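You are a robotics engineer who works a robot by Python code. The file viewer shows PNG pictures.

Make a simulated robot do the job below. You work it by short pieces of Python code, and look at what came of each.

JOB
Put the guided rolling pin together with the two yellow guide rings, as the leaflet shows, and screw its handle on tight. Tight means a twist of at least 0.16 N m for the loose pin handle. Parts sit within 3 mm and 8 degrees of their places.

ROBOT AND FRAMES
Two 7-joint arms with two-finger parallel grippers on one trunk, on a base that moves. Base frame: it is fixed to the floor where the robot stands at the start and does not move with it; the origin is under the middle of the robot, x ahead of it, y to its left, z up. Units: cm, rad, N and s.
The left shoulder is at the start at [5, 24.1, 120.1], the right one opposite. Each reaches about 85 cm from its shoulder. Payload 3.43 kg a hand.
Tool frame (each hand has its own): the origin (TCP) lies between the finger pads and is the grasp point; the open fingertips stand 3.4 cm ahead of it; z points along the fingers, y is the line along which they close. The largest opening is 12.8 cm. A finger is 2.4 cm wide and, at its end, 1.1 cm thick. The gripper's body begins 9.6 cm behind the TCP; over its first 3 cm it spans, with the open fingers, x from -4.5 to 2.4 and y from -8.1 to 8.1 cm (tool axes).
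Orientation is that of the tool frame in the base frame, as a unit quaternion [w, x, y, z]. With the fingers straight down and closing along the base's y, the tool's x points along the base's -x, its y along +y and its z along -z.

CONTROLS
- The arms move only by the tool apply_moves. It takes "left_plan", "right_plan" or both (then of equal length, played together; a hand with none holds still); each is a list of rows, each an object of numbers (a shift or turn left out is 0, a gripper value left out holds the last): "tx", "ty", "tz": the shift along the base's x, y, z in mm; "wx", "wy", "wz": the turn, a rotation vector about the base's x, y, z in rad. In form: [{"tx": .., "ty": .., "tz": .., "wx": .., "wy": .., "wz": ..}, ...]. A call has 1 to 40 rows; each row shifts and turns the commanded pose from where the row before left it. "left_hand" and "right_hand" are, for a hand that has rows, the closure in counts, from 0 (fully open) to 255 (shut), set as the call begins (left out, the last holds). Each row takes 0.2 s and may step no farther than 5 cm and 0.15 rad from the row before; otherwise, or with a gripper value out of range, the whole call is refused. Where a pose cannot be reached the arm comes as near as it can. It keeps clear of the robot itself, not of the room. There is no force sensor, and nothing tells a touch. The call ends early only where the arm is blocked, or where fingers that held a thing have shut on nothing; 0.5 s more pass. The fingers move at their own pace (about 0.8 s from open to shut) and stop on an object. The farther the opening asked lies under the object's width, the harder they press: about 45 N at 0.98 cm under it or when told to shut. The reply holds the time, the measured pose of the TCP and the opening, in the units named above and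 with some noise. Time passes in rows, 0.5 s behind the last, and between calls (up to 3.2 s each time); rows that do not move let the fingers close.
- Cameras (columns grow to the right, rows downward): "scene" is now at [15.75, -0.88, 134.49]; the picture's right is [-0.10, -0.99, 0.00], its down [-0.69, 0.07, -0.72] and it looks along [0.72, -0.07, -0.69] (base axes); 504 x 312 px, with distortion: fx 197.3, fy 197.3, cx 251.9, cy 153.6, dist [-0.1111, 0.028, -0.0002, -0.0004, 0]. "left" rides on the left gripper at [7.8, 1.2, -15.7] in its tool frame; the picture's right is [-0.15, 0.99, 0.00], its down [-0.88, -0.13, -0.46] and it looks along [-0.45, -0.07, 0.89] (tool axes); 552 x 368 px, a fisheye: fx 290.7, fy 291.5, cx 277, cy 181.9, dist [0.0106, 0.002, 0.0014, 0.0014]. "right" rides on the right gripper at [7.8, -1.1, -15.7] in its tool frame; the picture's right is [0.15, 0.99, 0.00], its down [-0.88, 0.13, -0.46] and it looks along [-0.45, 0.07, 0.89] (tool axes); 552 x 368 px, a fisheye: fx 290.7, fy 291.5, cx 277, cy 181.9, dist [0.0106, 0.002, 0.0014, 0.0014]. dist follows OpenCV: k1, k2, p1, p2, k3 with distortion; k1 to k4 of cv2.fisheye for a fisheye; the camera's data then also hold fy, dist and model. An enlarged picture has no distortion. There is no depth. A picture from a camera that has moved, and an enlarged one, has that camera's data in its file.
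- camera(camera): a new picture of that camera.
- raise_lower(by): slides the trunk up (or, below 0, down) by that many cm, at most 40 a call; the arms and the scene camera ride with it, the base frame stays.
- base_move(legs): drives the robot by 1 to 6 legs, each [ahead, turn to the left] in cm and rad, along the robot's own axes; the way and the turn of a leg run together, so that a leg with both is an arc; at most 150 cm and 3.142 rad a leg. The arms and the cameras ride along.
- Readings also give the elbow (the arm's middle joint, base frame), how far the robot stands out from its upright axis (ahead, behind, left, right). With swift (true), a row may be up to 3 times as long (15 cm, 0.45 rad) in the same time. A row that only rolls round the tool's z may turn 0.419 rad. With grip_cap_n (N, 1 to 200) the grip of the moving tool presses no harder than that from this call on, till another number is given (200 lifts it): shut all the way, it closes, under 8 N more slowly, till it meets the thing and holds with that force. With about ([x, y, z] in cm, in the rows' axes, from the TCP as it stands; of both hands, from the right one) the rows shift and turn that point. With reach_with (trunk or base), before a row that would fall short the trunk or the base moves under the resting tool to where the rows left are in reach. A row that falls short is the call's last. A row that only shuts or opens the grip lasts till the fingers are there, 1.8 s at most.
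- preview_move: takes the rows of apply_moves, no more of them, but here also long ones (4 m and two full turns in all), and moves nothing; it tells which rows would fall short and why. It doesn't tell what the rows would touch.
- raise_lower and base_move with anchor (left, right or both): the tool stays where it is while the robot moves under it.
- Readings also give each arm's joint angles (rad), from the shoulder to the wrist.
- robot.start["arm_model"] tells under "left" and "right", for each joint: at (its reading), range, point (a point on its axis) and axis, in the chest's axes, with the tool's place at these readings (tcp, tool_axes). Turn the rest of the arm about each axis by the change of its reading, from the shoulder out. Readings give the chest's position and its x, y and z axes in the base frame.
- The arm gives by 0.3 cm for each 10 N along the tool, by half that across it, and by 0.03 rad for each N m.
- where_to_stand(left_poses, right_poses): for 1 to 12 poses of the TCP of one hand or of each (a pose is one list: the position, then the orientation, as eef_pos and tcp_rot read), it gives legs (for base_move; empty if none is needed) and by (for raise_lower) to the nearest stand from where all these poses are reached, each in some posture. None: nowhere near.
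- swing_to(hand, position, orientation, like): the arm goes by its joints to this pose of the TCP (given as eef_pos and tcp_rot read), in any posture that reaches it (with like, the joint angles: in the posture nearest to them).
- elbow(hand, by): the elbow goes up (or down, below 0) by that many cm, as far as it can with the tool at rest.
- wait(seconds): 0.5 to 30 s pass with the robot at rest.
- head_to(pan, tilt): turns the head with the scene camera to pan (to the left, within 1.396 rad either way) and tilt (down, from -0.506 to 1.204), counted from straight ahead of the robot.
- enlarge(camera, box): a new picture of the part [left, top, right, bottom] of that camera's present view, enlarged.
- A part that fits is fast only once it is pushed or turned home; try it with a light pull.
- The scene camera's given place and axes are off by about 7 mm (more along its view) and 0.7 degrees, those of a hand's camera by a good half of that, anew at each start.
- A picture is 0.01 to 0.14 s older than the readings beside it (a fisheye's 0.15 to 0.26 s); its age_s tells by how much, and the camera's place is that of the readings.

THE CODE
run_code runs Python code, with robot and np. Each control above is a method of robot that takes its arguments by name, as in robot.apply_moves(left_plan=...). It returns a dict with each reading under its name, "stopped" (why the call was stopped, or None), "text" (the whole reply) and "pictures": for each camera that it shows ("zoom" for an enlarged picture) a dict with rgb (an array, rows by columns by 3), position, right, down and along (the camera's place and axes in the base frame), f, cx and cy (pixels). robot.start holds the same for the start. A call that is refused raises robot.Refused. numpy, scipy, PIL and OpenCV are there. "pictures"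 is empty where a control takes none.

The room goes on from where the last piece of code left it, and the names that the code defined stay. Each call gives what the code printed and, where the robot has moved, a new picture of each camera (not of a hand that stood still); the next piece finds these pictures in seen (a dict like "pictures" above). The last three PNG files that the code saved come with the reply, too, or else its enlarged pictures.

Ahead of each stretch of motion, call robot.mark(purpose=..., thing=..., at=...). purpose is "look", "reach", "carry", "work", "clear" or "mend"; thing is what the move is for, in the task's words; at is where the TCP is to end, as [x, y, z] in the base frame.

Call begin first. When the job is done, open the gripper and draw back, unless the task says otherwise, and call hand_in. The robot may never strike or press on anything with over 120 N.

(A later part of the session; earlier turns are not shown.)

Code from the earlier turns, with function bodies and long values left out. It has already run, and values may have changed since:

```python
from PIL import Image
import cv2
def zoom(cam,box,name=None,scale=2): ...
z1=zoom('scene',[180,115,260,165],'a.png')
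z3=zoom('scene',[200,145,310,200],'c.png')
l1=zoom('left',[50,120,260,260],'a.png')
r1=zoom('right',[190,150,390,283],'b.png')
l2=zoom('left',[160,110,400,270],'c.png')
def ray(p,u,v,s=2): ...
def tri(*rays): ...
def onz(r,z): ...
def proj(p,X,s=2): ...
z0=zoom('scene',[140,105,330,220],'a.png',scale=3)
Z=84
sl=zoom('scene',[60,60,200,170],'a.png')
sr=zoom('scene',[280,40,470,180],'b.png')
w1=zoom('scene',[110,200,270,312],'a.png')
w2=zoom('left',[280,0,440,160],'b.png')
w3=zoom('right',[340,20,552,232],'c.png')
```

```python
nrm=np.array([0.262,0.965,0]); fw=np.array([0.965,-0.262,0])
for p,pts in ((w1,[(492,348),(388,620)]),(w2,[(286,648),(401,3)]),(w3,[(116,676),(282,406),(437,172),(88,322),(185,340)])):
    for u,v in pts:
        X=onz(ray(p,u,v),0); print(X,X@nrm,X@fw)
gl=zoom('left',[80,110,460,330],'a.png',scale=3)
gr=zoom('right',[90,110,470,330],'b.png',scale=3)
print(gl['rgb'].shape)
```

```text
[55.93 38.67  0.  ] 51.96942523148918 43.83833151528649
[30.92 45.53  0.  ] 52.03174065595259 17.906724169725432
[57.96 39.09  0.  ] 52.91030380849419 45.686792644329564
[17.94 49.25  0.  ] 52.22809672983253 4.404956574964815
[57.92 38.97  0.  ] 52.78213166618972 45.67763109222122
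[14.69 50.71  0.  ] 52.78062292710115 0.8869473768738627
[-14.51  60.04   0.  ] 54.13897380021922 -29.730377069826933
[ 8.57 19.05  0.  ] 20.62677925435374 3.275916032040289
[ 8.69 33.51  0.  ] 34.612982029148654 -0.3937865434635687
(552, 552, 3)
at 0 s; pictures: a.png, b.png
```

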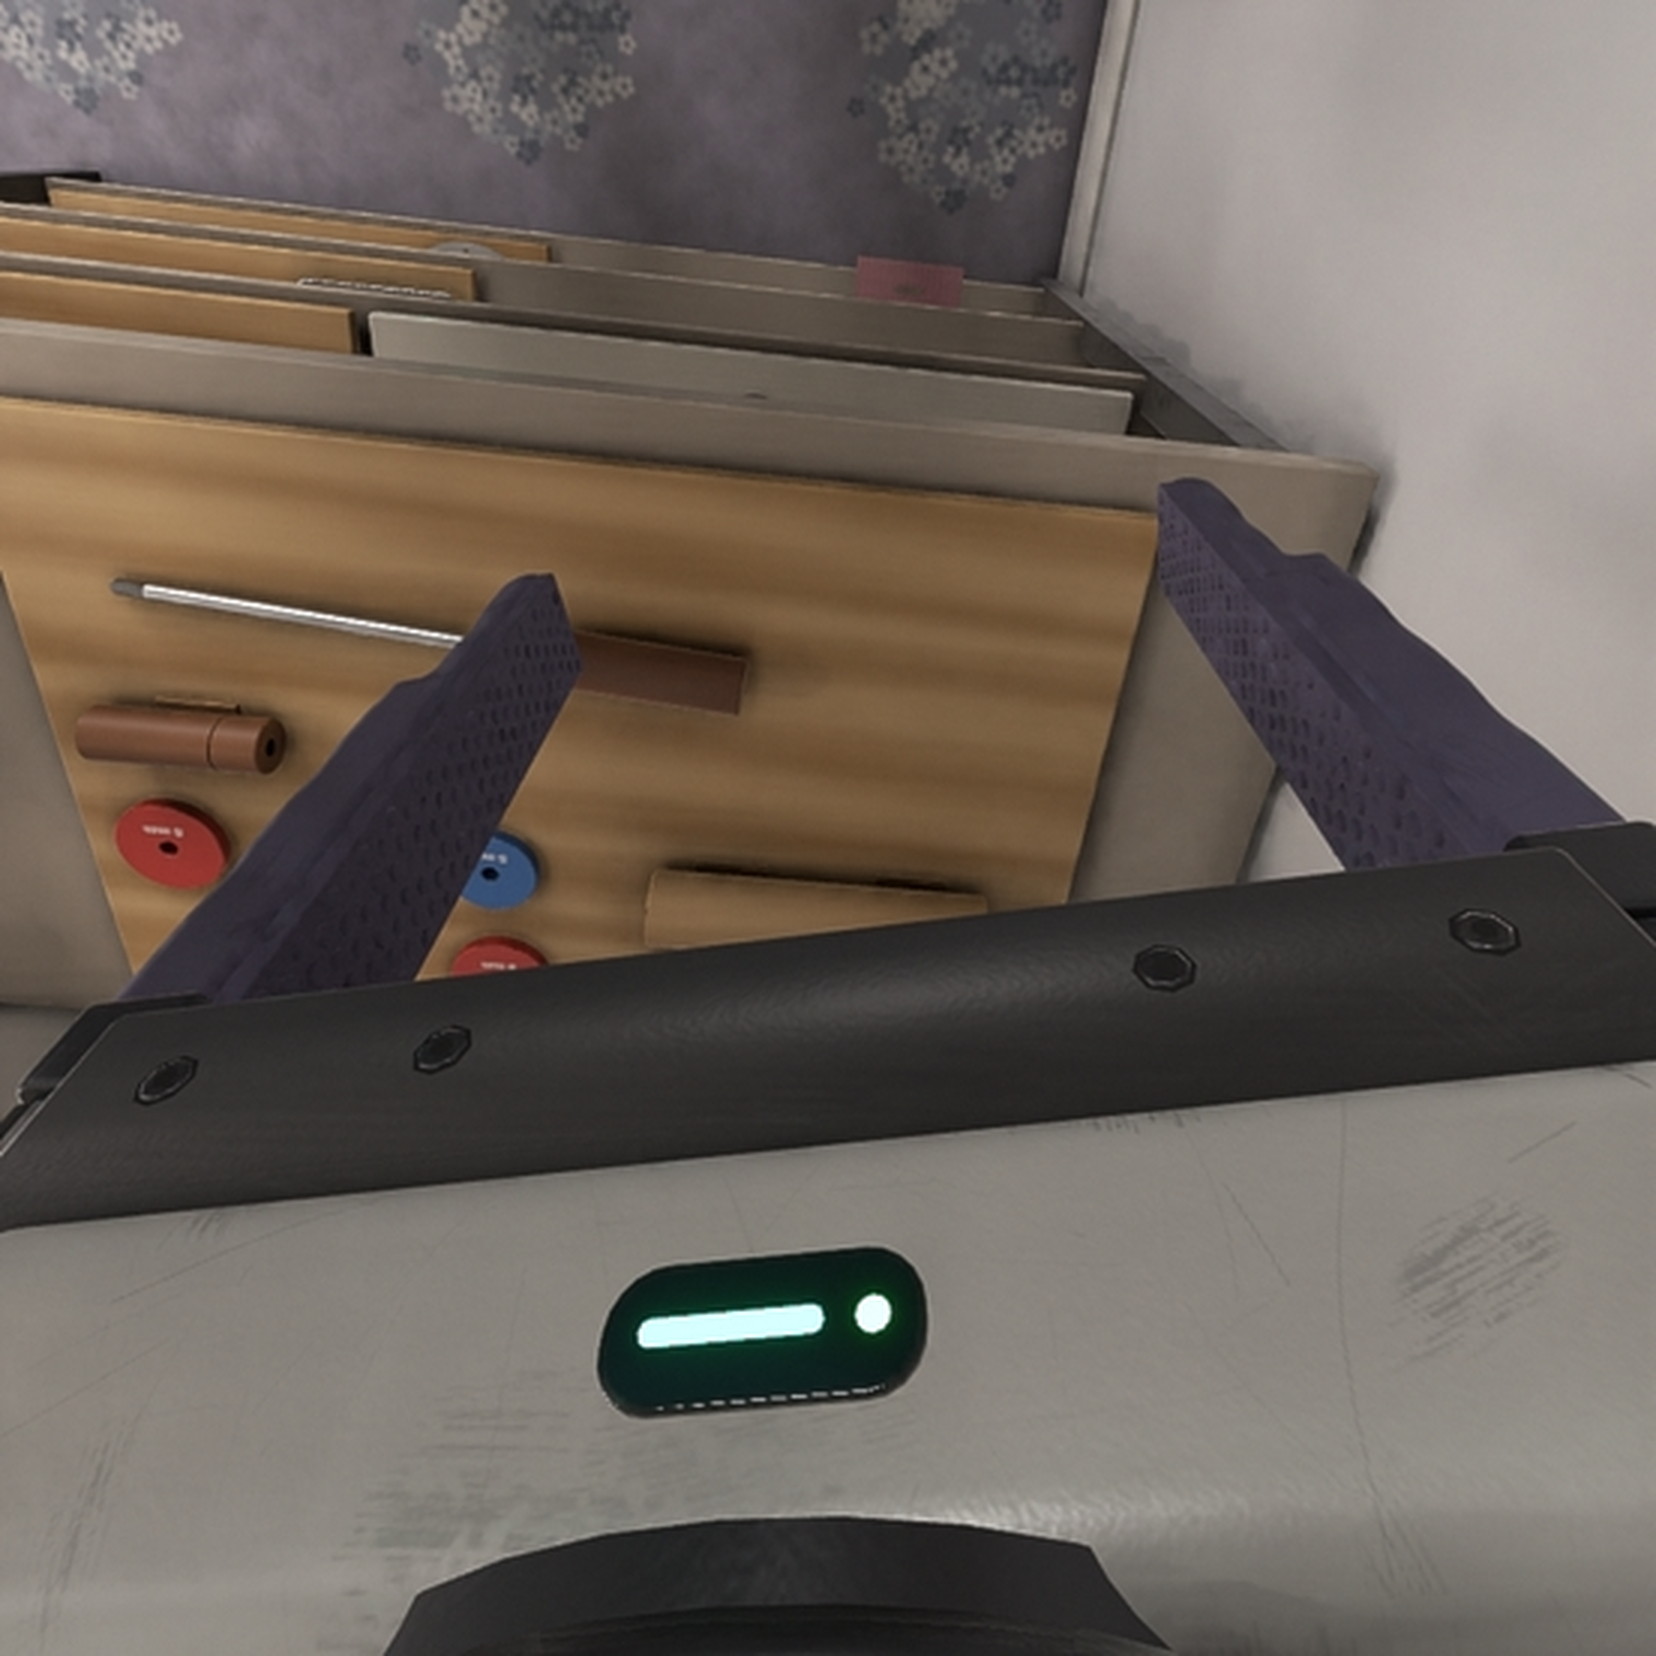

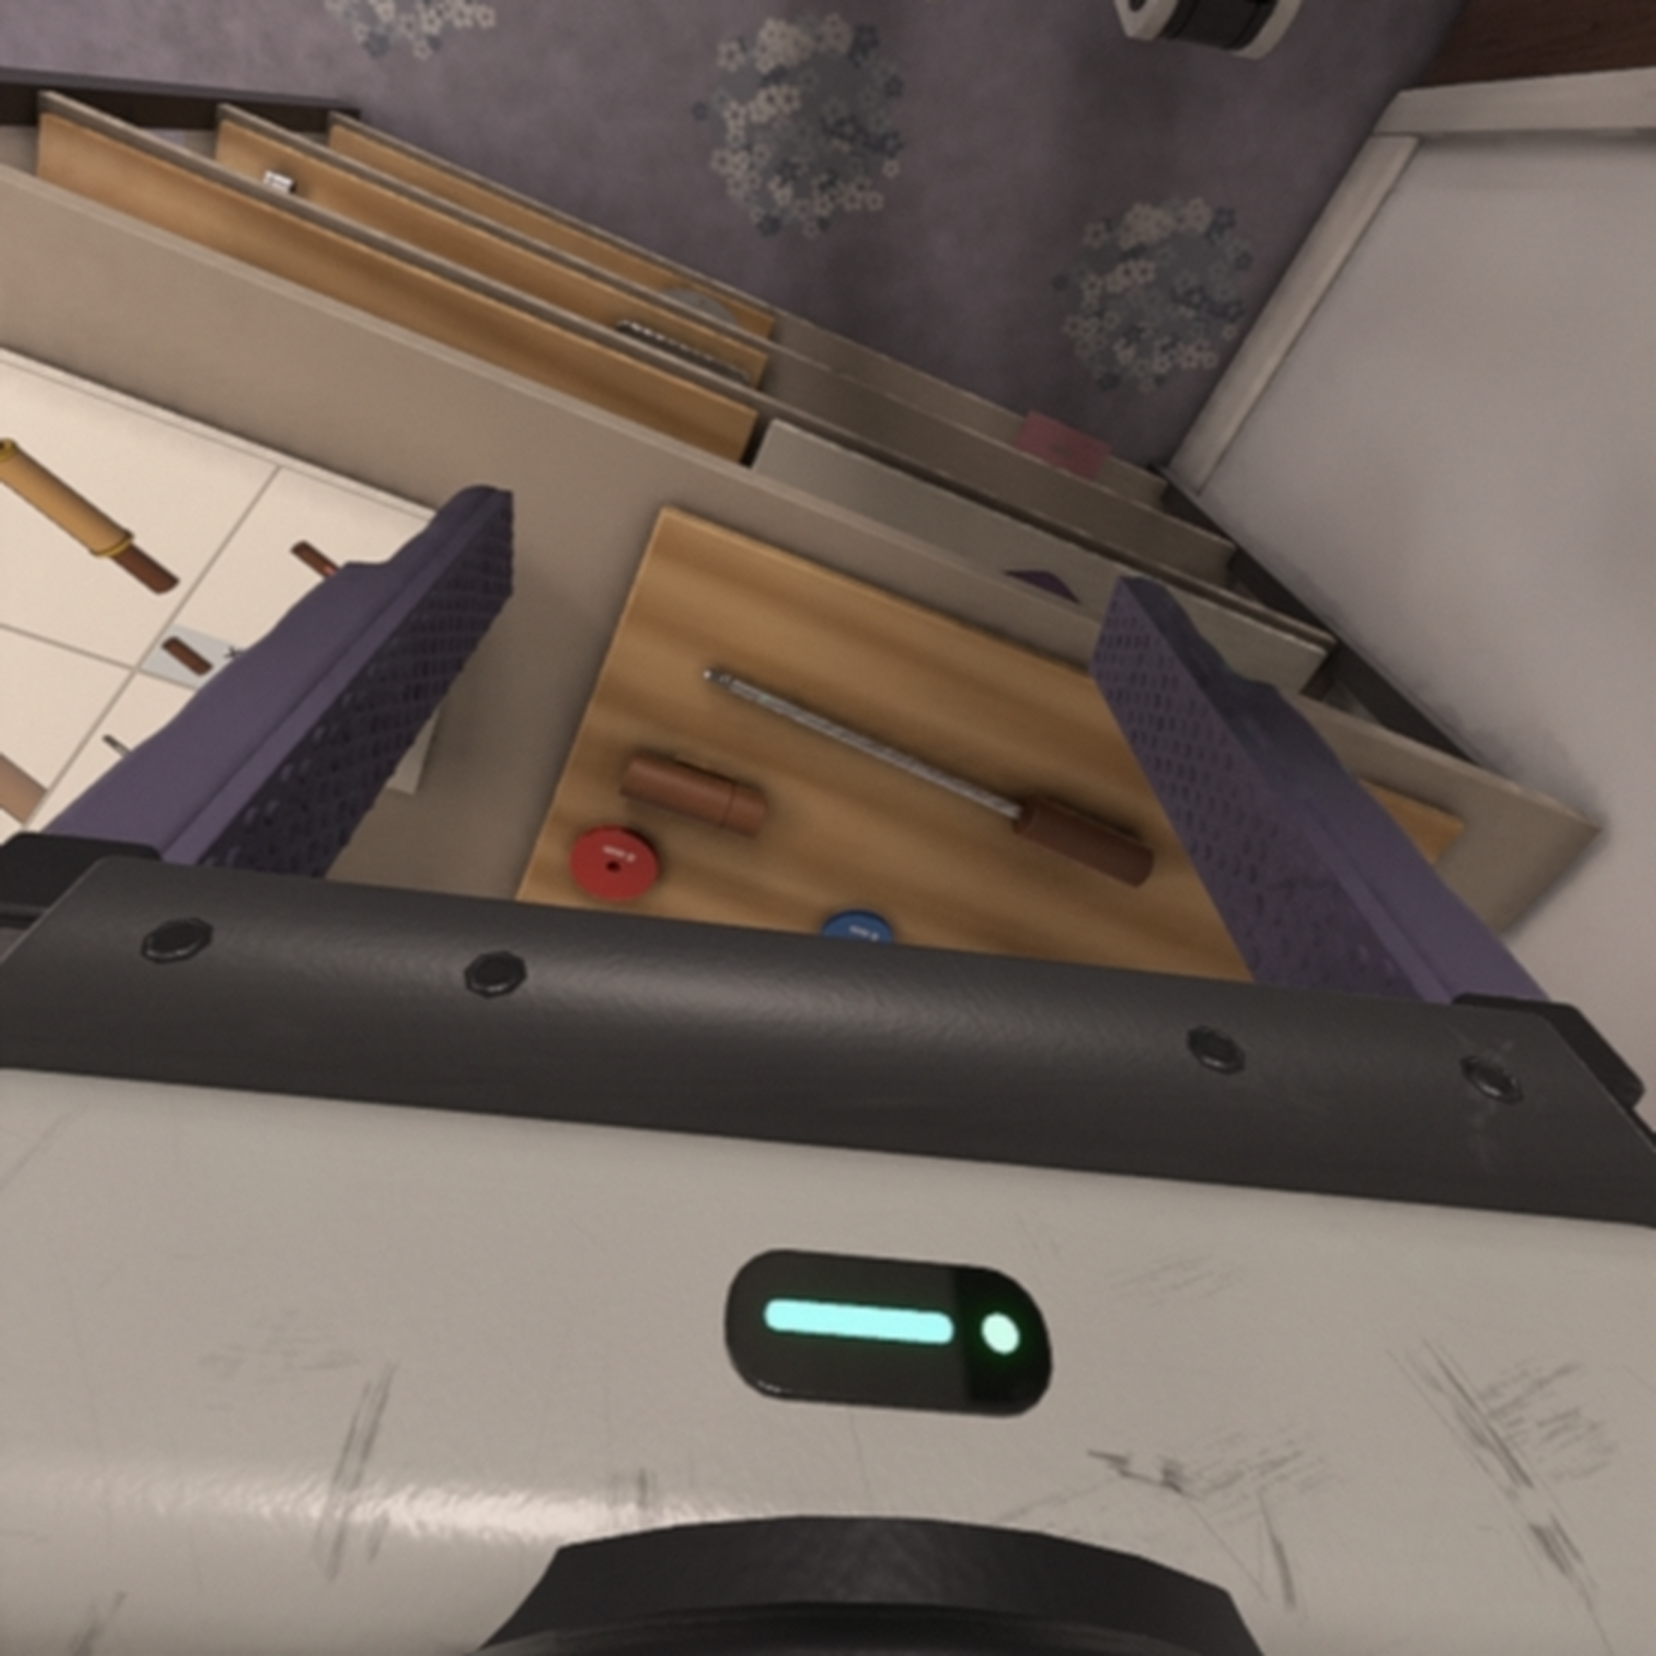

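```python
from scipy.spatial.transform import Rotation as Rot
from scipy.optimize import least_squares
def q2R(q): return Rot.from_quat([q[1],q[2],q[3],q[0]]).as_matrix()
def R2q(R): q=Rot.from_matrix(R).as_quat(); return [q[3],q[0],q[1],q[2]]
def rv(v): return Rot.from_rotvec(v).as_matrix()
def vr(R): return Rot.from_matrix(R).as_rotvec()
def camR(p):
    R=np.stack([p['right'],p['down'],p['along']],1); u,s,vt=np.linalg.svd(R); return u@vt
S0=robot.start
for h in('left','right'):
    Rt=q2R(S0[h+'_tcp_rot']); p=S0['pictures'][h]
    print(h,Rt.T@(p['position']-S0[h+'_eef_pos']),np.round(Rt.T@camR(p),4).T.tolist())
def nxy(p,u,v,s):
    o,d=ray(p,u,v,s); c=np.linalg.solve(np.stack([p['right'],p['down'],p['along']],1),d); return c[:2]/c[2]
STATES={0:dict(left=(np.array(S0['left_eef_pos']),q2R(S0['left_tcp_rot'])),right=(np.array(S0['right_eef_pos']),q2R(S0['right_tcp_rot'])),scene=(S0['pictures']['scene']['position'],camR(S0['pictures']['scene'])))}
OBS=[]
def ob(st,cam,p,s,sig=1.5,**pts):
    for k,(u,v) in pts.items(): OBS.append((st,cam,k,nxy(p,u,v,s),sig/s/p['f']))
ob(0,'left',gl,3,2,L_S1=(166,1078),L_S2=(442,1048),L_S3=(1164,967),L_S4=(1485,931),L_LED=(873,1313),L_FAm=(552,574),L_FBm=(582,664),L_FAp=(1158,486),L_FBp=(1159,586))
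ob(0,'right',gr,3,2,R_S1=(176,940),R_S2=(495,973),R_S3=(1216,1049),R_S4=(1492,1078),R_LED=(1000,1334),R_FAm=(511,492),R_FBm=(513,593),R_FAp=(1120,578),R_FBp=(1088,667))
ob(0,'scene',sl,2,1.5,L_S4=(253,190),L_S3=(343,186),L_S2=(555,177),L_S1=(641,174),L_LED=(377,99),L_FAp=(471,524),L_FBp=(493,488))
ob(0,'scene',sr,2,1.5,R_S4=(373,125),R_S3=(495,121),R_S2=(780,112),R_S1=(893,108),R_FAm=(549,548),R_FBm=(511,503))
ob(0,'scene',z3,2,2,tip=(906,415),thr=(858,407),blue=(502,66),root=(308,296))
ob(0,'left',l1,2,2,tip=(272,435),thr=(309,441),blue=(720,777),red=(339,746),FR=(76,213))
ob(0,'right',r1,2,2,tip=(317,395),thr=(356,411),red=(176,685),FR=(253,146),root=(797,604),slot=(853,56))
ob(0,'scene',z0,3,3,FR=(1410,833),FL=(62,638))
ob(0,'right',w3,2,2,FL=(358,973),fl1=(162,475),leg=(110,678))
ob(0,'scene',w1,2,2,slot=(627,329),fl2=(578,435),fl3=(655,547))
ob(0,'left',w2,2,2,slot=(56,670),fl1=(212,172),fl2=(124,531))
ob(0,'left',gl,3,2,fl3=(856,106))
ob(0,'right',gr,3,2.5,fl3=(1060,284),fl2=(1111,381))
MOUNT0={}
for h in('left','right'):
    Rt=q2R(S0[h+'_tcp_rot']); p=S0['pictures'][h]
    MOUNT0[h]=(np.array([7.8,1.2 if h=='left' else -1.1,-15.7]),Rt.T@camR(p))
WZ={'fl1':0,'fl2':0,'fl3':0}
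def BA(verbose=True):
    global MOUNT,SC,WP,TP,POSE
    from collections import Counter
    cnt=Counter(o[2] for o in OBS)
    wn=[k for k in cnt if k[:2] not in('L_','R_') and cnt[k]>1]
    obs=[o for o in OBS if o[2] in wn or o[2][:2] in('L_','R_')]
    sts=sorted(STATES)
    def unpack(x):
        M={h:(MOUNT0[h][0]+x[6*i:6*i+3],MOUNT0[h][1]@rv(x[6*i+3:6*i+6])) for i,h in enumerate(('left','right'))}
        sc=(x[12:15],rv(x[15:18]))
        sx,sz,y1,y2,lx,ly,lz,fx,fy,fz=x[18:28]
        T=dict(S1=(sx,-y1,sz),S2=(sx,-y2,sz),S3=(sx,y2,sz),S4=(sx,y1,sz),LED=(lx,ly,lz),FAm=(fx,-fy,fz),FBm=(-fx,-fy,fz),FAp=(fx,fy,fz),FBp=(-fx,fy,fz))
        W={k:x[28+3*i:31+3*i] for i,k in enumerate(wn)}
        o=28+3*len(wn);P={}
        for s in sts:
            P[s]={}
            for h in('left','right','scene'):
                P[s][h]=(STATES[s][h][0]+x[o:o+3],rv(x[o+3:o+6])@STATES[s][h][1]);o+=6
        return M,sc,T,W,P
    def cp(M,sc,P,st,cam):
        p,R=P[st][cam]; m=sc if cam=='scene' else M[cam]
        return p+R@m[0],R@m[1]
    x0=np.r_[np.zeros(18),1.5,-8.7,5.5,3.2,2.4,.7,-11.5,1.1,6.4,3.4,np.zeros(3*len(wn)+18*len(sts))]
    M,sc,T,W,P=unpack(x0)
    for i,k in enumerate(wn):
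        rs=[]
        for st,cam,kk,xy,sg in obs:
            if kk==k:
                p,R=cp(M,sc,P,st,cam);d=R@np.r_[xy,1];rs.append((p,d/np.linalg.norm(d)))
        x0[28+3*i:31+3*i]=tri(*rs)[0]
    def res(x):
        M,sc,T,W,P=unpack(x);r=[]
        for st,cam,k,xy,sg in obs:
            if k[:2] in('L_','R_'):
                p,R=P[st]['left' if k[0]=='L' else 'right'];X=p+R@np.array(T[k[2:]])
            else: X=W[k]
            p,R=cp(M,sc,P,st,cam);c=R.T@(X-p);r+=list((c[:2]/c[2]-xy)/sg)
        r+=list(x[0:3]/.4)+list(x[3:6]/.008)+list(x[6:9]/.4)+list(x[9:12]/.008)+list(x[12:15]/.9)+list(x[15:18]/.013)
        r+=[(x[26]-6.4)/.05,(x[27]-3.4)/.05]
        r+=[(W[k][2]-z)/.3 for k,z in WZ.items() if k in W]
        e=x[28+3*len(wn):].reshape(-1,6); r+=list((e[:,:3]/.08).ravel())+list((e[:,3:]/.0015).ravel())
        return np.array(r)
    s=least_squares(res,x0,loss='soft_l1',f_scale=2,x_scale='jac')
    MOUNT,SC,TP,WP,POSE=unpack(s.x)
    if verbose:
        sd=np.sqrt(np.diag(np.linalg.inv(s.jac.T@s.jac)))
        for i,n in enumerate(('left','right','scene')): print(n,s.x[6*i:6*i+3],np.degrees(s.x[6*i+3:6*i+6]),'sd',sd[6*i:6*i+3],np.degrees(sd[6*i+3:6*i+6]))
        print(s.x[18:28]); 
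        for i,k in enumerate(wn): print(k,WP[k],sd[28+3*i:31+3*i])
        r=res(s.x)[:2*len(obs)].reshape(-1,2); print('rms',r.std(),[(o[0],o[1],o[2],rr) for o,rr in zip(obs,r) if np.abs(rr).max()>2])
BA()
print(MOUNT)
```

```text
left [  7.6    1.05 -15.75] [[-0.1466, 0.9892, 0.0017], [-0.8809, -0.1298, -0.4552], [-0.4501, -0.0682, 0.8904]]
right [  7.79  -1.15 -15.79] [[0.1456, 0.9893, 0.0015], [-0.8798, 0.1302, -0.4571], [-0.4525, 0.0652, 0.8894]]
left [ 0.46  0.31 -0.36] [-0.24  0.07  0.32] sd [0.09 0.02 0.1 ] [0.25 0.09 0.09]
right [ 0.52 -0.23 -0.4 ] [0.02 0.16 0.07] sd [0.09 0.02 0.1 ] [0.24 0.09 0.09]
scene [ 0.23 -0.52  0.53] [ 0.58 -0.73 -0.27] sd [0.12 0.18 0.15] [0.26 0.13 0.13]
[  2.3  -10.48   5.33   2.92   2.44   0.64 -12.88   1.12   6.47   3.41]
tip [ 53.   -18.89  85.62] [0.17 0.12 0.19]
thr [ 53.35 -17.32  85.86] [0.17 0.11 0.19]
blue [72.01 -6.88 85.96] [0.28 0.14 0.3 ]
root [59.42  1.33 86.58] [0.32 0.12 0.37]
red [ 67.74 -23.43  85.79] [0.22 0.16 0.25]
FR [ 43.8  -22.12  84.91] [0.16 0.12 0.18]
slot [55.66 21.23  8.91] [0.49 0.23 0.91]
FL [57.53 29.91 84.99] [0.48 0.44 0.59]
fl1 [25.5  36.74  0.02] [0.51 0.24 0.29]
fl2 [47.5  27.97  0.01] [0.5  0.22 0.29]
fl3 [36.19 18.14 -0.01] [0.5  0.22 0.29]
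rms 0.3875247132132999 []
{'left': (array([  8.26,   1.51, -16.06]), array([[-0.15, -0.88, -0.45],
       [ 0.99, -0.14, -0.07],
       [-0.  , -0.46,  0.89]])), 'right': (array([  8.32,  -1.33, -16.1 ]), array([[ 0.15, -0.88, -0.45],
       [ 0.99,  0.13,  0.07],
       [-0.  , -0.46,  0.89]]))}
at 0 s; pictures: none, as the robot has not moved
```

```python
def fix(p,cam,pose):
    q=dict(p); m=SC if cam=='scene' else MOUNT[cam]
    P,R=pose; Rc=R@m[1]; q['position']=P+R@m[0]; q['right'],q['down'],q['along']=Rc.T
    return q
F=lambda p,cam,st=0: fix(p,cam,POSE[st][cam])
def unit(v): v=np.array(v,float); return v/np.linalg.norm(v)
def circ(c,a,r,n=60):
    a=unit(a); e1=unit(np.cross(a,[0.3,0.5,0.81])); e2=np.cross(a,e1); t=np.linspace(0,2*np.pi,n)
    return np.array(c)+r*(np.outer(np.cos(t),e1)+np.outer(np.sin(t),e2))
def overlay(p,name,curves,s=2,col=(0,255,0)):
    im=np.array(Image.fromarray(p['rgb']).resize((p['rgb'].shape[1]*s,p['rgb'].shape[0]*s),Image.LANCZOS))
    for c in curves:
        for X in np.atleast_2d(c):
            u,v=proj(p,X,s)
            if abs(u)<1e4 and abs(v)<1e4: cv2.circle(im,(int(round(u)),int(round(v))),1,col,-1)
    Image.fromarray(im).save(name)
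ZB=84.95
a=F(z1,'scene')
for n,(u,v) in dict(y1=(304,167),y1l=(238,172),y1r=(372,163),y2=(675,180),y2l=(609,181),y2r=(741,180),hl=(662,180),hr=(689,180)).items(): print(n,onz(ray(a,u,v),ZB+.95))
for n,(u,v) in dict(bh=(652,317),bt=(655,252),bb=(643,381),btl=(103,196),bbl=(100,323)).items(): print(n,onz(ray(a,u,v),ZB+2.2))
a=F(l2,'left')
for n,(u,v) in dict(b1=(268,792),b2=(260,886),b3=(680,827),h1=(383,527),h2=(374,598)).items(): print(n,onz(ray(a,u,v),ZB+(2.2 if n[0]=='b' else 1.7)))
a=F(r1,'right')
for n,(u,v) in dict(lh1=(213,512),lh2=(188,576),lh3=(408,578),lh4=(388,642),h1=(812,576),h2=(786,637),h3=(988,655),h4=(968,716)).items(): print(n,onz(ray(a,u,v),ZB+1.6))
a=F(l1,'left'); print('hole',onz(ray(a,459,627),ZB+1.55))
a=F(z0,'scene')
for n,(u,v,h) in dict(BL=(410,150,0),BR=(1200,222,0),red=(943,237,1),blue=(1104,254,1),wall1=(375,135,-1),wall2=(1500,240,-1)).items(): X=onz(ray(a,u,v,3),ZB+h);print(n,X,X@fw,X@nrm)
a=F(S0['pictures']['scene'],'scene')
for n,(u,v) in dict(lfBL=(1032,599),lfBR=(1447,643),foot=(1007,472),shelfL=(357,565),shelfR=(1500,722)).items(): X=onz(ray(a,u,v,3),ZB-1);print(n,X,X@fw,X@nrm)
o,d=ray(a,1091,294,3); X0=onz(ray(a,1032,599,3),ZB-1); X=o+d*((X0-o)@nrm)/(d@nrm); print('leaflet top left',X,X@fw)
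t1=zoom('left',[70,148,110,188],'a.png');t2=zoom('scene',[280,170,310,195],'b.png');t3=zoom('left',[72,180,132,240],'c.png')
```

```text
y1 [85.24 13.52 85.9 ]
y1l [85.16 15.73 85.9 ]
y1r [85.26 11.24 85.9 ]
y2 [83.31  0.99 85.9 ]
y2l [83.46  3.21 85.9 ]
y2r [83.1  -1.22 85.9 ]
hl [83.35  1.43 85.9 ]
hr [83.26  0.52 85.9 ]
bh [74.58  1.77 87.15]
bt [77.81  1.64 87.15]
bb [71.6   2.07 87.15]
btl [82.47 19.54 87.15]
bbl [75.87 18.64 87.15]
b1 [72.23  2.61 87.15]
b2 [77.34  0.93 87.15]
b3 [76.81 19.63 87.15]
h1 [60.8   9.94 86.65]
h2 [63.83  8.94 86.65]
lh1 [ 58.29 -22.35  86.55]
lh2 [ 61.47 -23.15  86.55]
lh3 [ 60.33 -14.43  86.55]
lh4 [ 63.62 -14.85  86.55]
h1 [57.96  1.58 86.55]
h2 [61.07  1.27 86.55]
h3 [60.8   9.76 86.55]
h4 [64.05  9.9  86.55]
hole [ 62.14 -14.74  86.5 ]
BL [92.23 20.89 84.95] 83.52623746378765 44.32393214929954
BR [ 81.08 -23.11  84.95] 84.29573516872276 -1.0538939967898415
red [79.76 -8.87 85.95] 79.29295189114282 12.341179805581952
blue [ 77.53 -17.05  85.95] 79.28205786391052 3.8561258147061706
wall1 [95.57 23.67 83.95] 86.02775302406928 47.88242330455679
wall2 [ 79.23 -39.47  83.95] 86.80117223236209 -17.332373268602463
lfBL [ 46.91 -31.77  83.95] 53.58725948718496 -18.367967548836965
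lfBR [ 36.54 -73.18  83.95] 54.4306157652434 -61.043157052429216
foot [ 65.1  -36.37  83.95] 72.35308732892626 -18.03835655581525
shelfL [57.4  39.75 83.95] 44.97484374154006 53.39301737968038
shelfR [ 29.14 -69.99  83.95] 46.45365449449759 -59.90602079152271
leaflet top left [ 62.04 -35.88 109.82] 69.26411457736104
at 0 s; pictures: a.png, b.png, c.png
```

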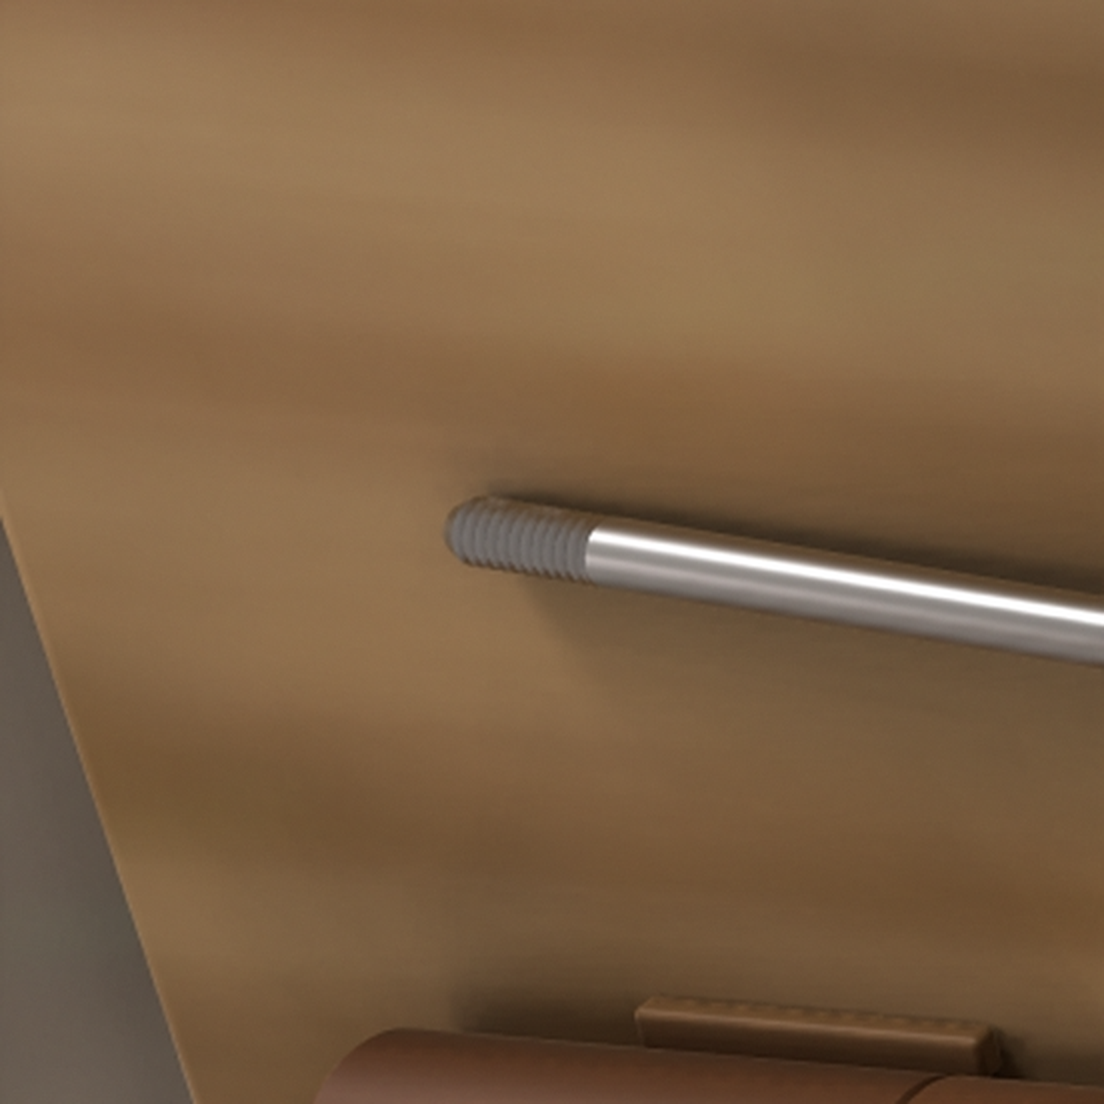

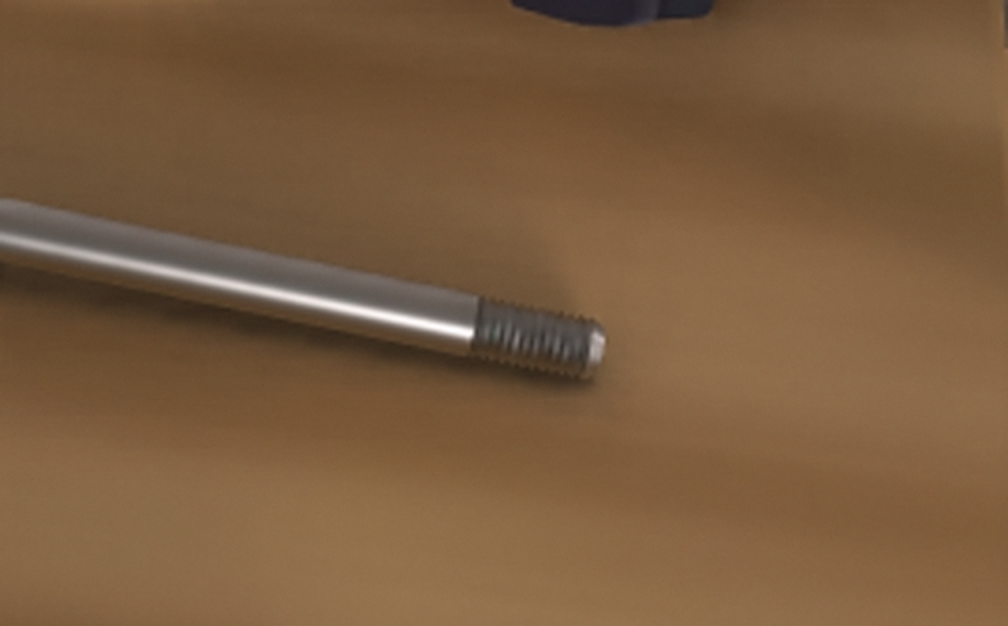

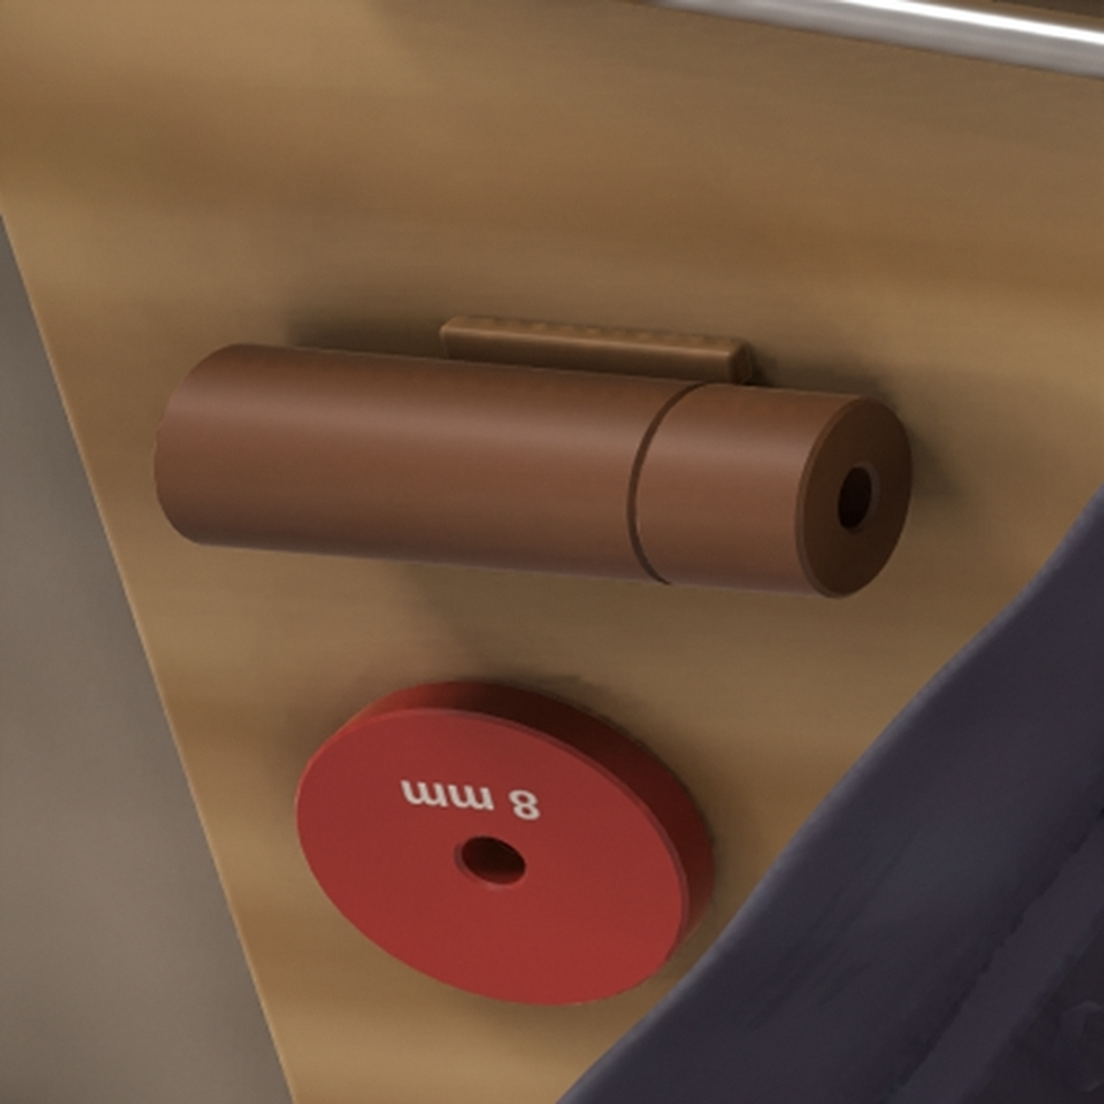

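```python
AM=S0['arm_model']
def fk(h,q):
    m=AM[h];R=np.eye(3);t=np.zeros(3);pts=[];axs=[]
    for i in range(7):
        p=R@np.array(m['point'][i])+t;a=R@unit(m['axis'][i]);pts.append(p);axs.append(a)
        Ri=rv(a*(q[i]-m['at'][i]));R=Ri@R;t=Ri@(t-p)+p
    return R@np.array(m['tcp'])+t,R@np.array(m['tool_axes']).T,np.array(pts),np.array(axs)
for h in('left','right'):
    p,R,pts,axs=fk(h,[0,0,0,1.57,0,0,0]);print(h,p,'\n',R.T,'\n',pts)
r=robot.preview_move(left_plan=[dict(tx=150,ty=-50,tz=-100,wy=-0.5)]);print(r)
Rd=q2R([0,0,1,0])
r=robot.where_to_stand(left_poses=[[84,13.5,87.5]+R2q(rv([0,-.5,0])@Rd)]);print(r)
```

```text
left [ 60.6   24.12 -33.04] 
 [[-0. -0. -1.]
 [-0.  1. -0.]
 [ 1.  0. -0.]] 
 [[  5.    17.67   0.  ]
 [  5.    24.11   0.  ]
 [  5.    24.12  -9.3 ]
 [  7.01  24.11 -31.  ]
 [ 16.61  24.11 -33.01]
 [ 37.    24.11 -33.03]
 [ 42.5   24.11 -33.04]]
right [ 60.6  -24.11 -33.03] 
 [[-0. -0. -1.]
 [-0.  1. -0.]
 [ 1.  0. -0.]] 
 [[  5.   -17.68   0.  ]
 [  5.   -24.12   0.  ]
 [  5.   -24.12  -9.29]
 [  7.   -24.12 -30.99]
 [ 16.59 -24.12 -33.  ]
 [ 37.   -24.12 -33.01]
 [ 42.5  -24.12 -33.02]]
{'stopped': None, 'text': 'every row is in reach', 'every row is in reach': '', 'pictures': {}}
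{'stopped': None, 'text': 'legs: [[15.0, 0.0], [0.0, -0.262]]\nby: 0.0', 'legs': [[15.0, 0.0], [0.0, -0.262]], 'by': 0.0, 'pictures': {}}
at 0 s; pictures: scene
```

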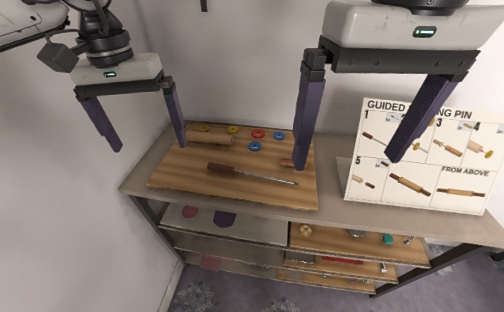

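```python
robot.mark(purpose='look',thing='free room on the right before stepping away from the wall',at=list(S0['right_eef_pos']))
r=robot.head_to(pan=-1.39,tilt=0.7)
print(r['text'])
p=robot.camera(camera='scene')['pictures']['scene']
a=np.linspace(-2.6,-0.5,60)
overlay(p,'a.png',[np.c_[60*np.cos(a),60*np.sin(a),0*a],np.c_[75*np.cos(a),75*np.sin(a),0*a]])
```

```text
time_s: 1.9
left_eef_pos: [48.44, 17.44, 111.65]
left_tcp_rot: [0.0, 0.0, 1.0, 0.0]
left_grip_width: 12.8
left_joint angles: [1.843, 0.607, -1.48, 1.543, -1.349, 1.819, -2.168]
left_elbow: [30.87, 40.24, 127.4]
right_eef_pos: [33.79, -15.7, 118.97]
right_tcp_rot: [-0.001, 0.001, 1.0, 0.001]
right_grip_width: 12.8
right_joint angles: [2.087, 0.717, -1.396, 1.951, 2.149, -1.874, 1.361]
right_elbow: [26.18, -42.76, 132.34]
trunk travel left (down, up): [-37.3, 2.8]
robot x, y, heading: [0.13, -0.06, 0.0]
stands out: [53.2, 28.0, 46.7, 49.3]
chest position: [0.03, -0.14, 120.08]
chest axes: [[1.0, 0.0, 0.0], [0.0, 1.0, 0.0], [0.0, 0.0, 1.0]]
head pan, tilt: [-1.389, 0.702]
at 2 s; pictures: scene, a.png
```

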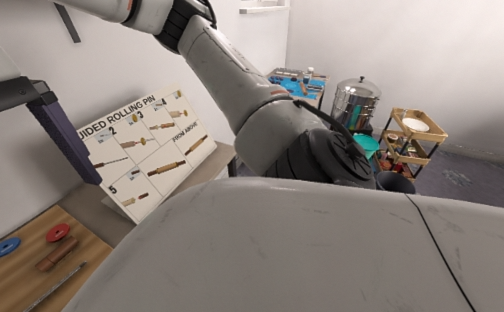

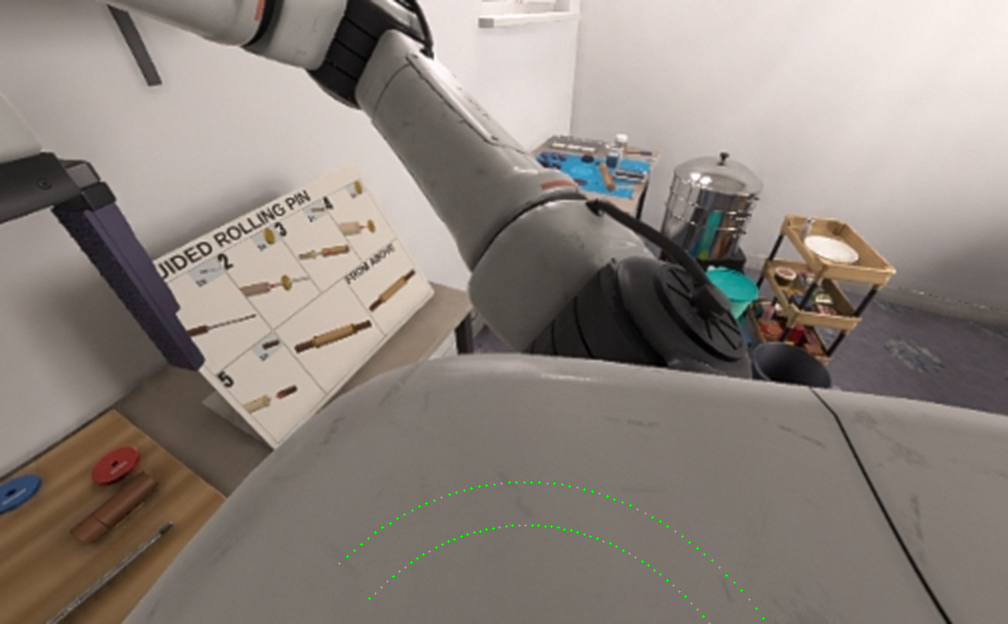

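```python
pr=fix(p,'scene',(p['position'],camR(p)))
X,e=tri(ray(pr,153,83),ray(F(S0['pictures']['scene'],'scene'),614,34,3));print(X,e,X@fw,X@nrm)
X,e=tri(ray(pr,114,463),ray(F(l1,'left'),339,746));print(X,e,WP['red'])
q1=zoom('scene',[70,80,220,200],'a.png')
q2=zoom('scene',[0,210,110,290],'b.png')
STATES[1]=dict(left=STATES[0]['left'],right=STATES[0]['right'],scene=(p['position'],camR(p)))
```

```text
[  0.24  -3.06 136.12] [0.02 0.02] 1.0308212010082494 -2.8895610039093103
[ 67.66 -23.22  86.22] [0.18 0.18] [ 67.74 -23.43  85.79]
at 2 s; pictures: a.png, b.png
```

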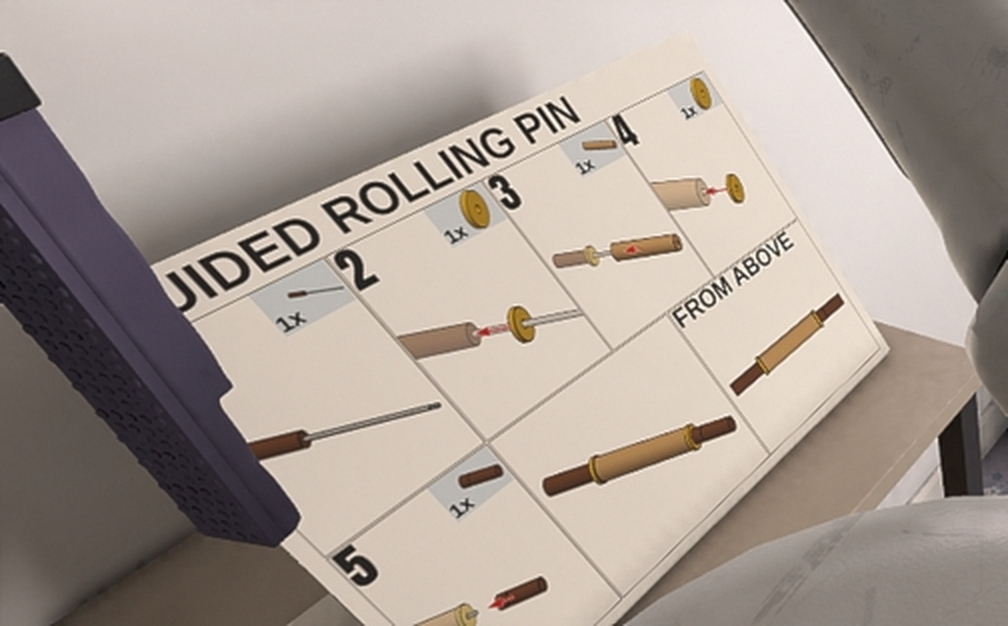

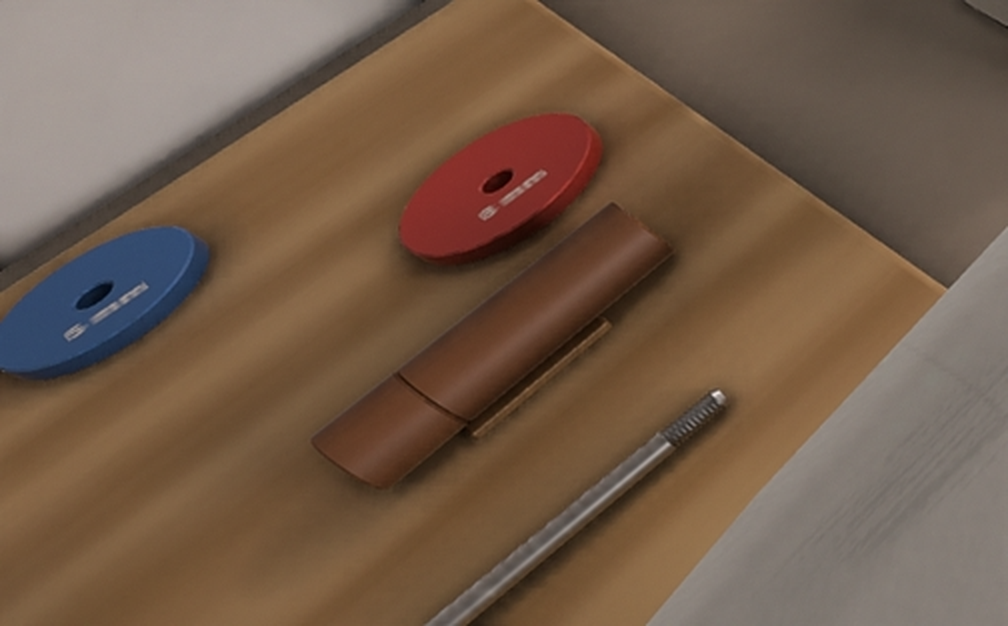

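```python
ob(1,'scene',q2,2,2,red=(497,181),blue=(95,296),tip=(721,395),thr=(668,439))
BA()
for pp,u,v,s in((pr,153,83,2),(pr,118,10,2),(F(S0['pictures']['scene'],'scene'),614,34,3)):
    o,d=ray(pp,u,v,s);X=o+d*(86.8-o@fw)/(d@fw);print('bracket',X,X@nrm)
TH=np.arctan2(-(WP['FL']-WP['FR'])[0],(WP['FL']-WP['FR'])[1]);print(np.degrees(TH))
RS=rv([0,0,TH]); fw,nrm=RS[:,0],RS[:,1]
W=lambda f,n,z: RS@np.array([f,n,z],float)
def ori(az,down,roll=0):
    "shelf-frame azimuth of the fingers, angle under the horizon, camera underneath"
    R0=np.array([[0,0,-1],[0,1,0],[1,0,0]]).T
    return RS@rv([0,0,np.radians(az)])@rv([0,np.radians(down),0])@R0@rv([0,0,np.radians(roll)])
LIM=np.array(AM['left']['range'])
def ik(h,q,P,R,chest,it=60,mid=0.0):
    c,Rc=chest;P=Rc.T@(P-c);R=Rc.T@R;q=np.array(q,float)
    for k in range(it):
        p,Rq,pts,axs=fk(h,q);e=np.r_[(P-p)/30,vr(R@Rq.T)]
        if np.abs(e).max()<2e-4 and k>0: break
        J=np.vstack([np.cross(axs,p-pts).T/30,axs.T]);Ji=J.T@np.linalg.inv(J@J.T+1e-3*np.eye(6))
        dq=Ji@e
        if k==0 and mid: u=(q-LIM.mean(1))/(np.diff(LIM)[:,0]/2);dq+=(np.eye(7)-Ji@J)@(-mid*u**3)
        q=np.clip(q+np.clip(dq,-.2,.2),LIM[:,0],LIM[:,1])
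    return q,np.abs(e).max(),c+pts@Rc.T
def sim(h,q,poses,chest,mid=.1):
    c,Rc=chest;p,R,_,_=fk(h,q);p=c+Rc@p;R=Rc@R
    for name,P,Rn in poses:
        d=vr(Rn@R.T);em=0;nm=-99
        for t in np.linspace(0,1,21)[1:]:
            q,e,pts=ik(h,q,p+(P-p)*t,rv(d*t)@R,chest,mid=mid);em=max(em,e);nm=max(nm,pts[3]@nrm)
        print(h,name,q,'err %.3f'%em,'elbow',RS.T@pts[3],'max n %.0f'%nm);p,R=P,Rn
    return q
ch=(W(16,-10,120.08),rv([0,0,TH+np.radians(5)]))
sim('right',S0['right_joint angles'],[('above',W(57.3,18,100),ori(88,65,180)),('axle',W(57.3,20,89),ori(88,65,180)),('up',W(57.3,16,98),ori(88,65,180)),('site',W(55,1.5,91),ori(40,25))],ch)
sim('left',S0['left_joint angles'],[('ring',W(78.5,22.8,88),ori(0,58)),('lift',W(66,20,115),ori(-20,58)),('tip',W(56,4,119),ori(-60,58)),('down',W(56,4,98),ori(-60,58)),('out',W(56,20,102),ori(-60,58)),('barrel',W(71.5,33,89),ori(-90,90)),('lift',W(66,28,110),ori(-80,45)),('tip',W(57,4,123),ori(-70,0)),('down',W(57,4,102),ori(-70,0)),('ring',W(77,35.4,88),ori(0,58)),('tip',W(56,4,119),ori(-60,58)),('loose',W(63.8,-3,89),ori(-90,90)),('tip',W(57,4,120),ori(-55,0)),('turn',W(57,4,120),ori(-125,0)),('top',W(57,3,121),ori(-90,90)),('top',W(57,3,121),ori(0,90))],ch)
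```

```text
left [ 0.53  0.31 -0.32] [-0.47  0.1   0.34] sd [0.09 0.02 0.09] [0.21 0.09 0.09]
right [ 0.59 -0.24 -0.36] [-0.19  0.14  0.04] sd [0.08 0.02 0.09] [0.21 0.08 0.09]
scene [ 0.18 -0.43  0.57] [ 0.78 -0.71 -0.33] sd [0.11 0.16 0.13] [0.22 0.12 0.11]
[  2.35 -10.46   5.33   2.92   2.5    0.64 -12.86   1.12   6.47   3.41]
tip [ 53.07 -18.84  85.71] [0.15 0.11 0.17]
thr [ 53.44 -17.32  85.89] [0.15 0.1  0.17]
blue [ 81.93 -13.47  77.1 ] [0.49 0.21 0.31]
root [59.4   1.3  86.78] [0.31 0.11 0.35]
red [ 67.78 -23.33  86.01] [0.21 0.14 0.21]
FR [ 43.92 -22.1   84.94] [0.14 0.12 0.17]
slot [56.08 21.19  8.96] [0.43 0.22 0.9 ]
FL [57.48 29.74 85.24] [0.47 0.43 0.57]
fl1 [25.98 36.69  0.01] [0.41 0.22 0.29]
fl2 [47.96 27.92  0.  ] [0.41 0.21 0.29]
fl3 [36.64 18.08 -0.02] [0.4  0.21 0.29]
rms 9.374904164813694 [(0, 'scene', 'blue', array([56.09,  0.07])), (0, 'left', 'blue', array([-0.19, 20.7 ])), (1, 'scene', 'blue', array([ 0.35, 87.6 ]))]
bracket [ 73.21 -61.67 127.22] -40.327757812251015
bracket [ 73.15 -61.88 136.09] -40.549160085977796
bracket [ 91.99   7.52 127.18] 31.353725453619006
-14.66313573971272
right above [ 1.78 -0.27 -1.8   1.13  1.93 -0.97  3.  ] err 0.015 elbow [ 50.96 -21.11 125.68] max n -21
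right axle [ 1.45 -0.35 -1.77  0.95  1.64 -0.94  2.98] err 0.003 elbow [ 50.03 -18.63 116.25] max n -19
right up [ 1.2  -0.25 -1.13  1.23  1.09 -1.48  3.  ] err 0.025 elbow [ 50.07 -21.77 110.27] max n -19
right site [ 1.38  0.2  -2.15  2.15 -0.14 -1.35  1.9 ] err 0.000 elbow [ 53.32 -35.44 113.22] max n -22
left ring [ 1.41  0.77 -1.7   1.39 -2.03  0.86 -2.4 ] err 0.000 elbow [ 40.41  36.46 115.96] max n 37
left lift [ 1.84  1.08 -1.42  1.86 -1.54  1.39 -2.76] err 0.000 elbow [ 32.3   42.08 124.74] max n 42
left tip [ 1.69  0.84 -1.04  2.01 -1.28  1.53 -3.  ] err 0.007 elbow [ 38.63  38.17 123.64] max n 42
left down [ 1.55  1.   -1.62  2.21 -1.67  0.97 -3.  ] err 0.047 elbow [ 35.01  41.   119.55] max n 41
left out [ 0.51  1.03 -0.17  2.06 -1.57  1.63 -3.  ] err 0.507 elbow [ 26.12  41.61 106.84] max n 43
left barrel [ 1.45  0.71 -1.62  0.94 -1.57  1.42 -3.  ] err 1.566 elbow [ 41.75  35.27 117.11] max n 42
left lift [ 1.1   0.74 -0.25  1.1  -1.55  2.01 -3.  ] err 1.566 elbow [ 38.54  36.84 111.27] max n 38
left tip [ 0.6   0.12  0.26  2.16 -1.57  1.62 -3.  ] err 0.918 elbow [37.39 20.37 95.84] max n 36
left down [ 0.1   0.01  0.29  1.98 -1.57  1.61 -3.  ] err 1.169 elbow [23.65 15.81 89.41] max n 20
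left ring [ 1.28  0.95 -1.5   1.26 -1.85  0.82 -2.83] err 1.110 elbow [ 35.51  40.1  114.51] max n 44
left tip [ 1.66  0.83 -1.    2.01 -1.3   1.56 -3.  ] err 0.015 elbow [ 38.99  37.94 123.05] max n 43
left loose [ 1.54  0.23 -1.77  1.43 -1.57  1.36 -3.  ] err 0.602 elbow [ 48.89  22.4  118.78] max n 37
left tip [ 0.34  0.9  -0.1   2.39 -1.57  0.66 -3.  ] err 0.568 elbow [ 25.    39.29 102.45] max n 41
left turn [ 1.09 -0.08  0.29  0.9  -1.17  2.01 -3.  ] err 1.018 elbow [ 47.3   15.14 107.55] max n 33
left top [ 1.81  0.34 -1.08  1.49 -1.31  2.01 -3.  ] err 0.995 elbow [ 46.76  25.59 128.09] max n 26
left top [ 2.1   0.43 -1.49  1.53 -1.08  1.87 -2.03] err 0.422 elbow [ 42.81  27.66 134.86] max n 28
at 2 s; pictures: none, as the robot has not moved
```

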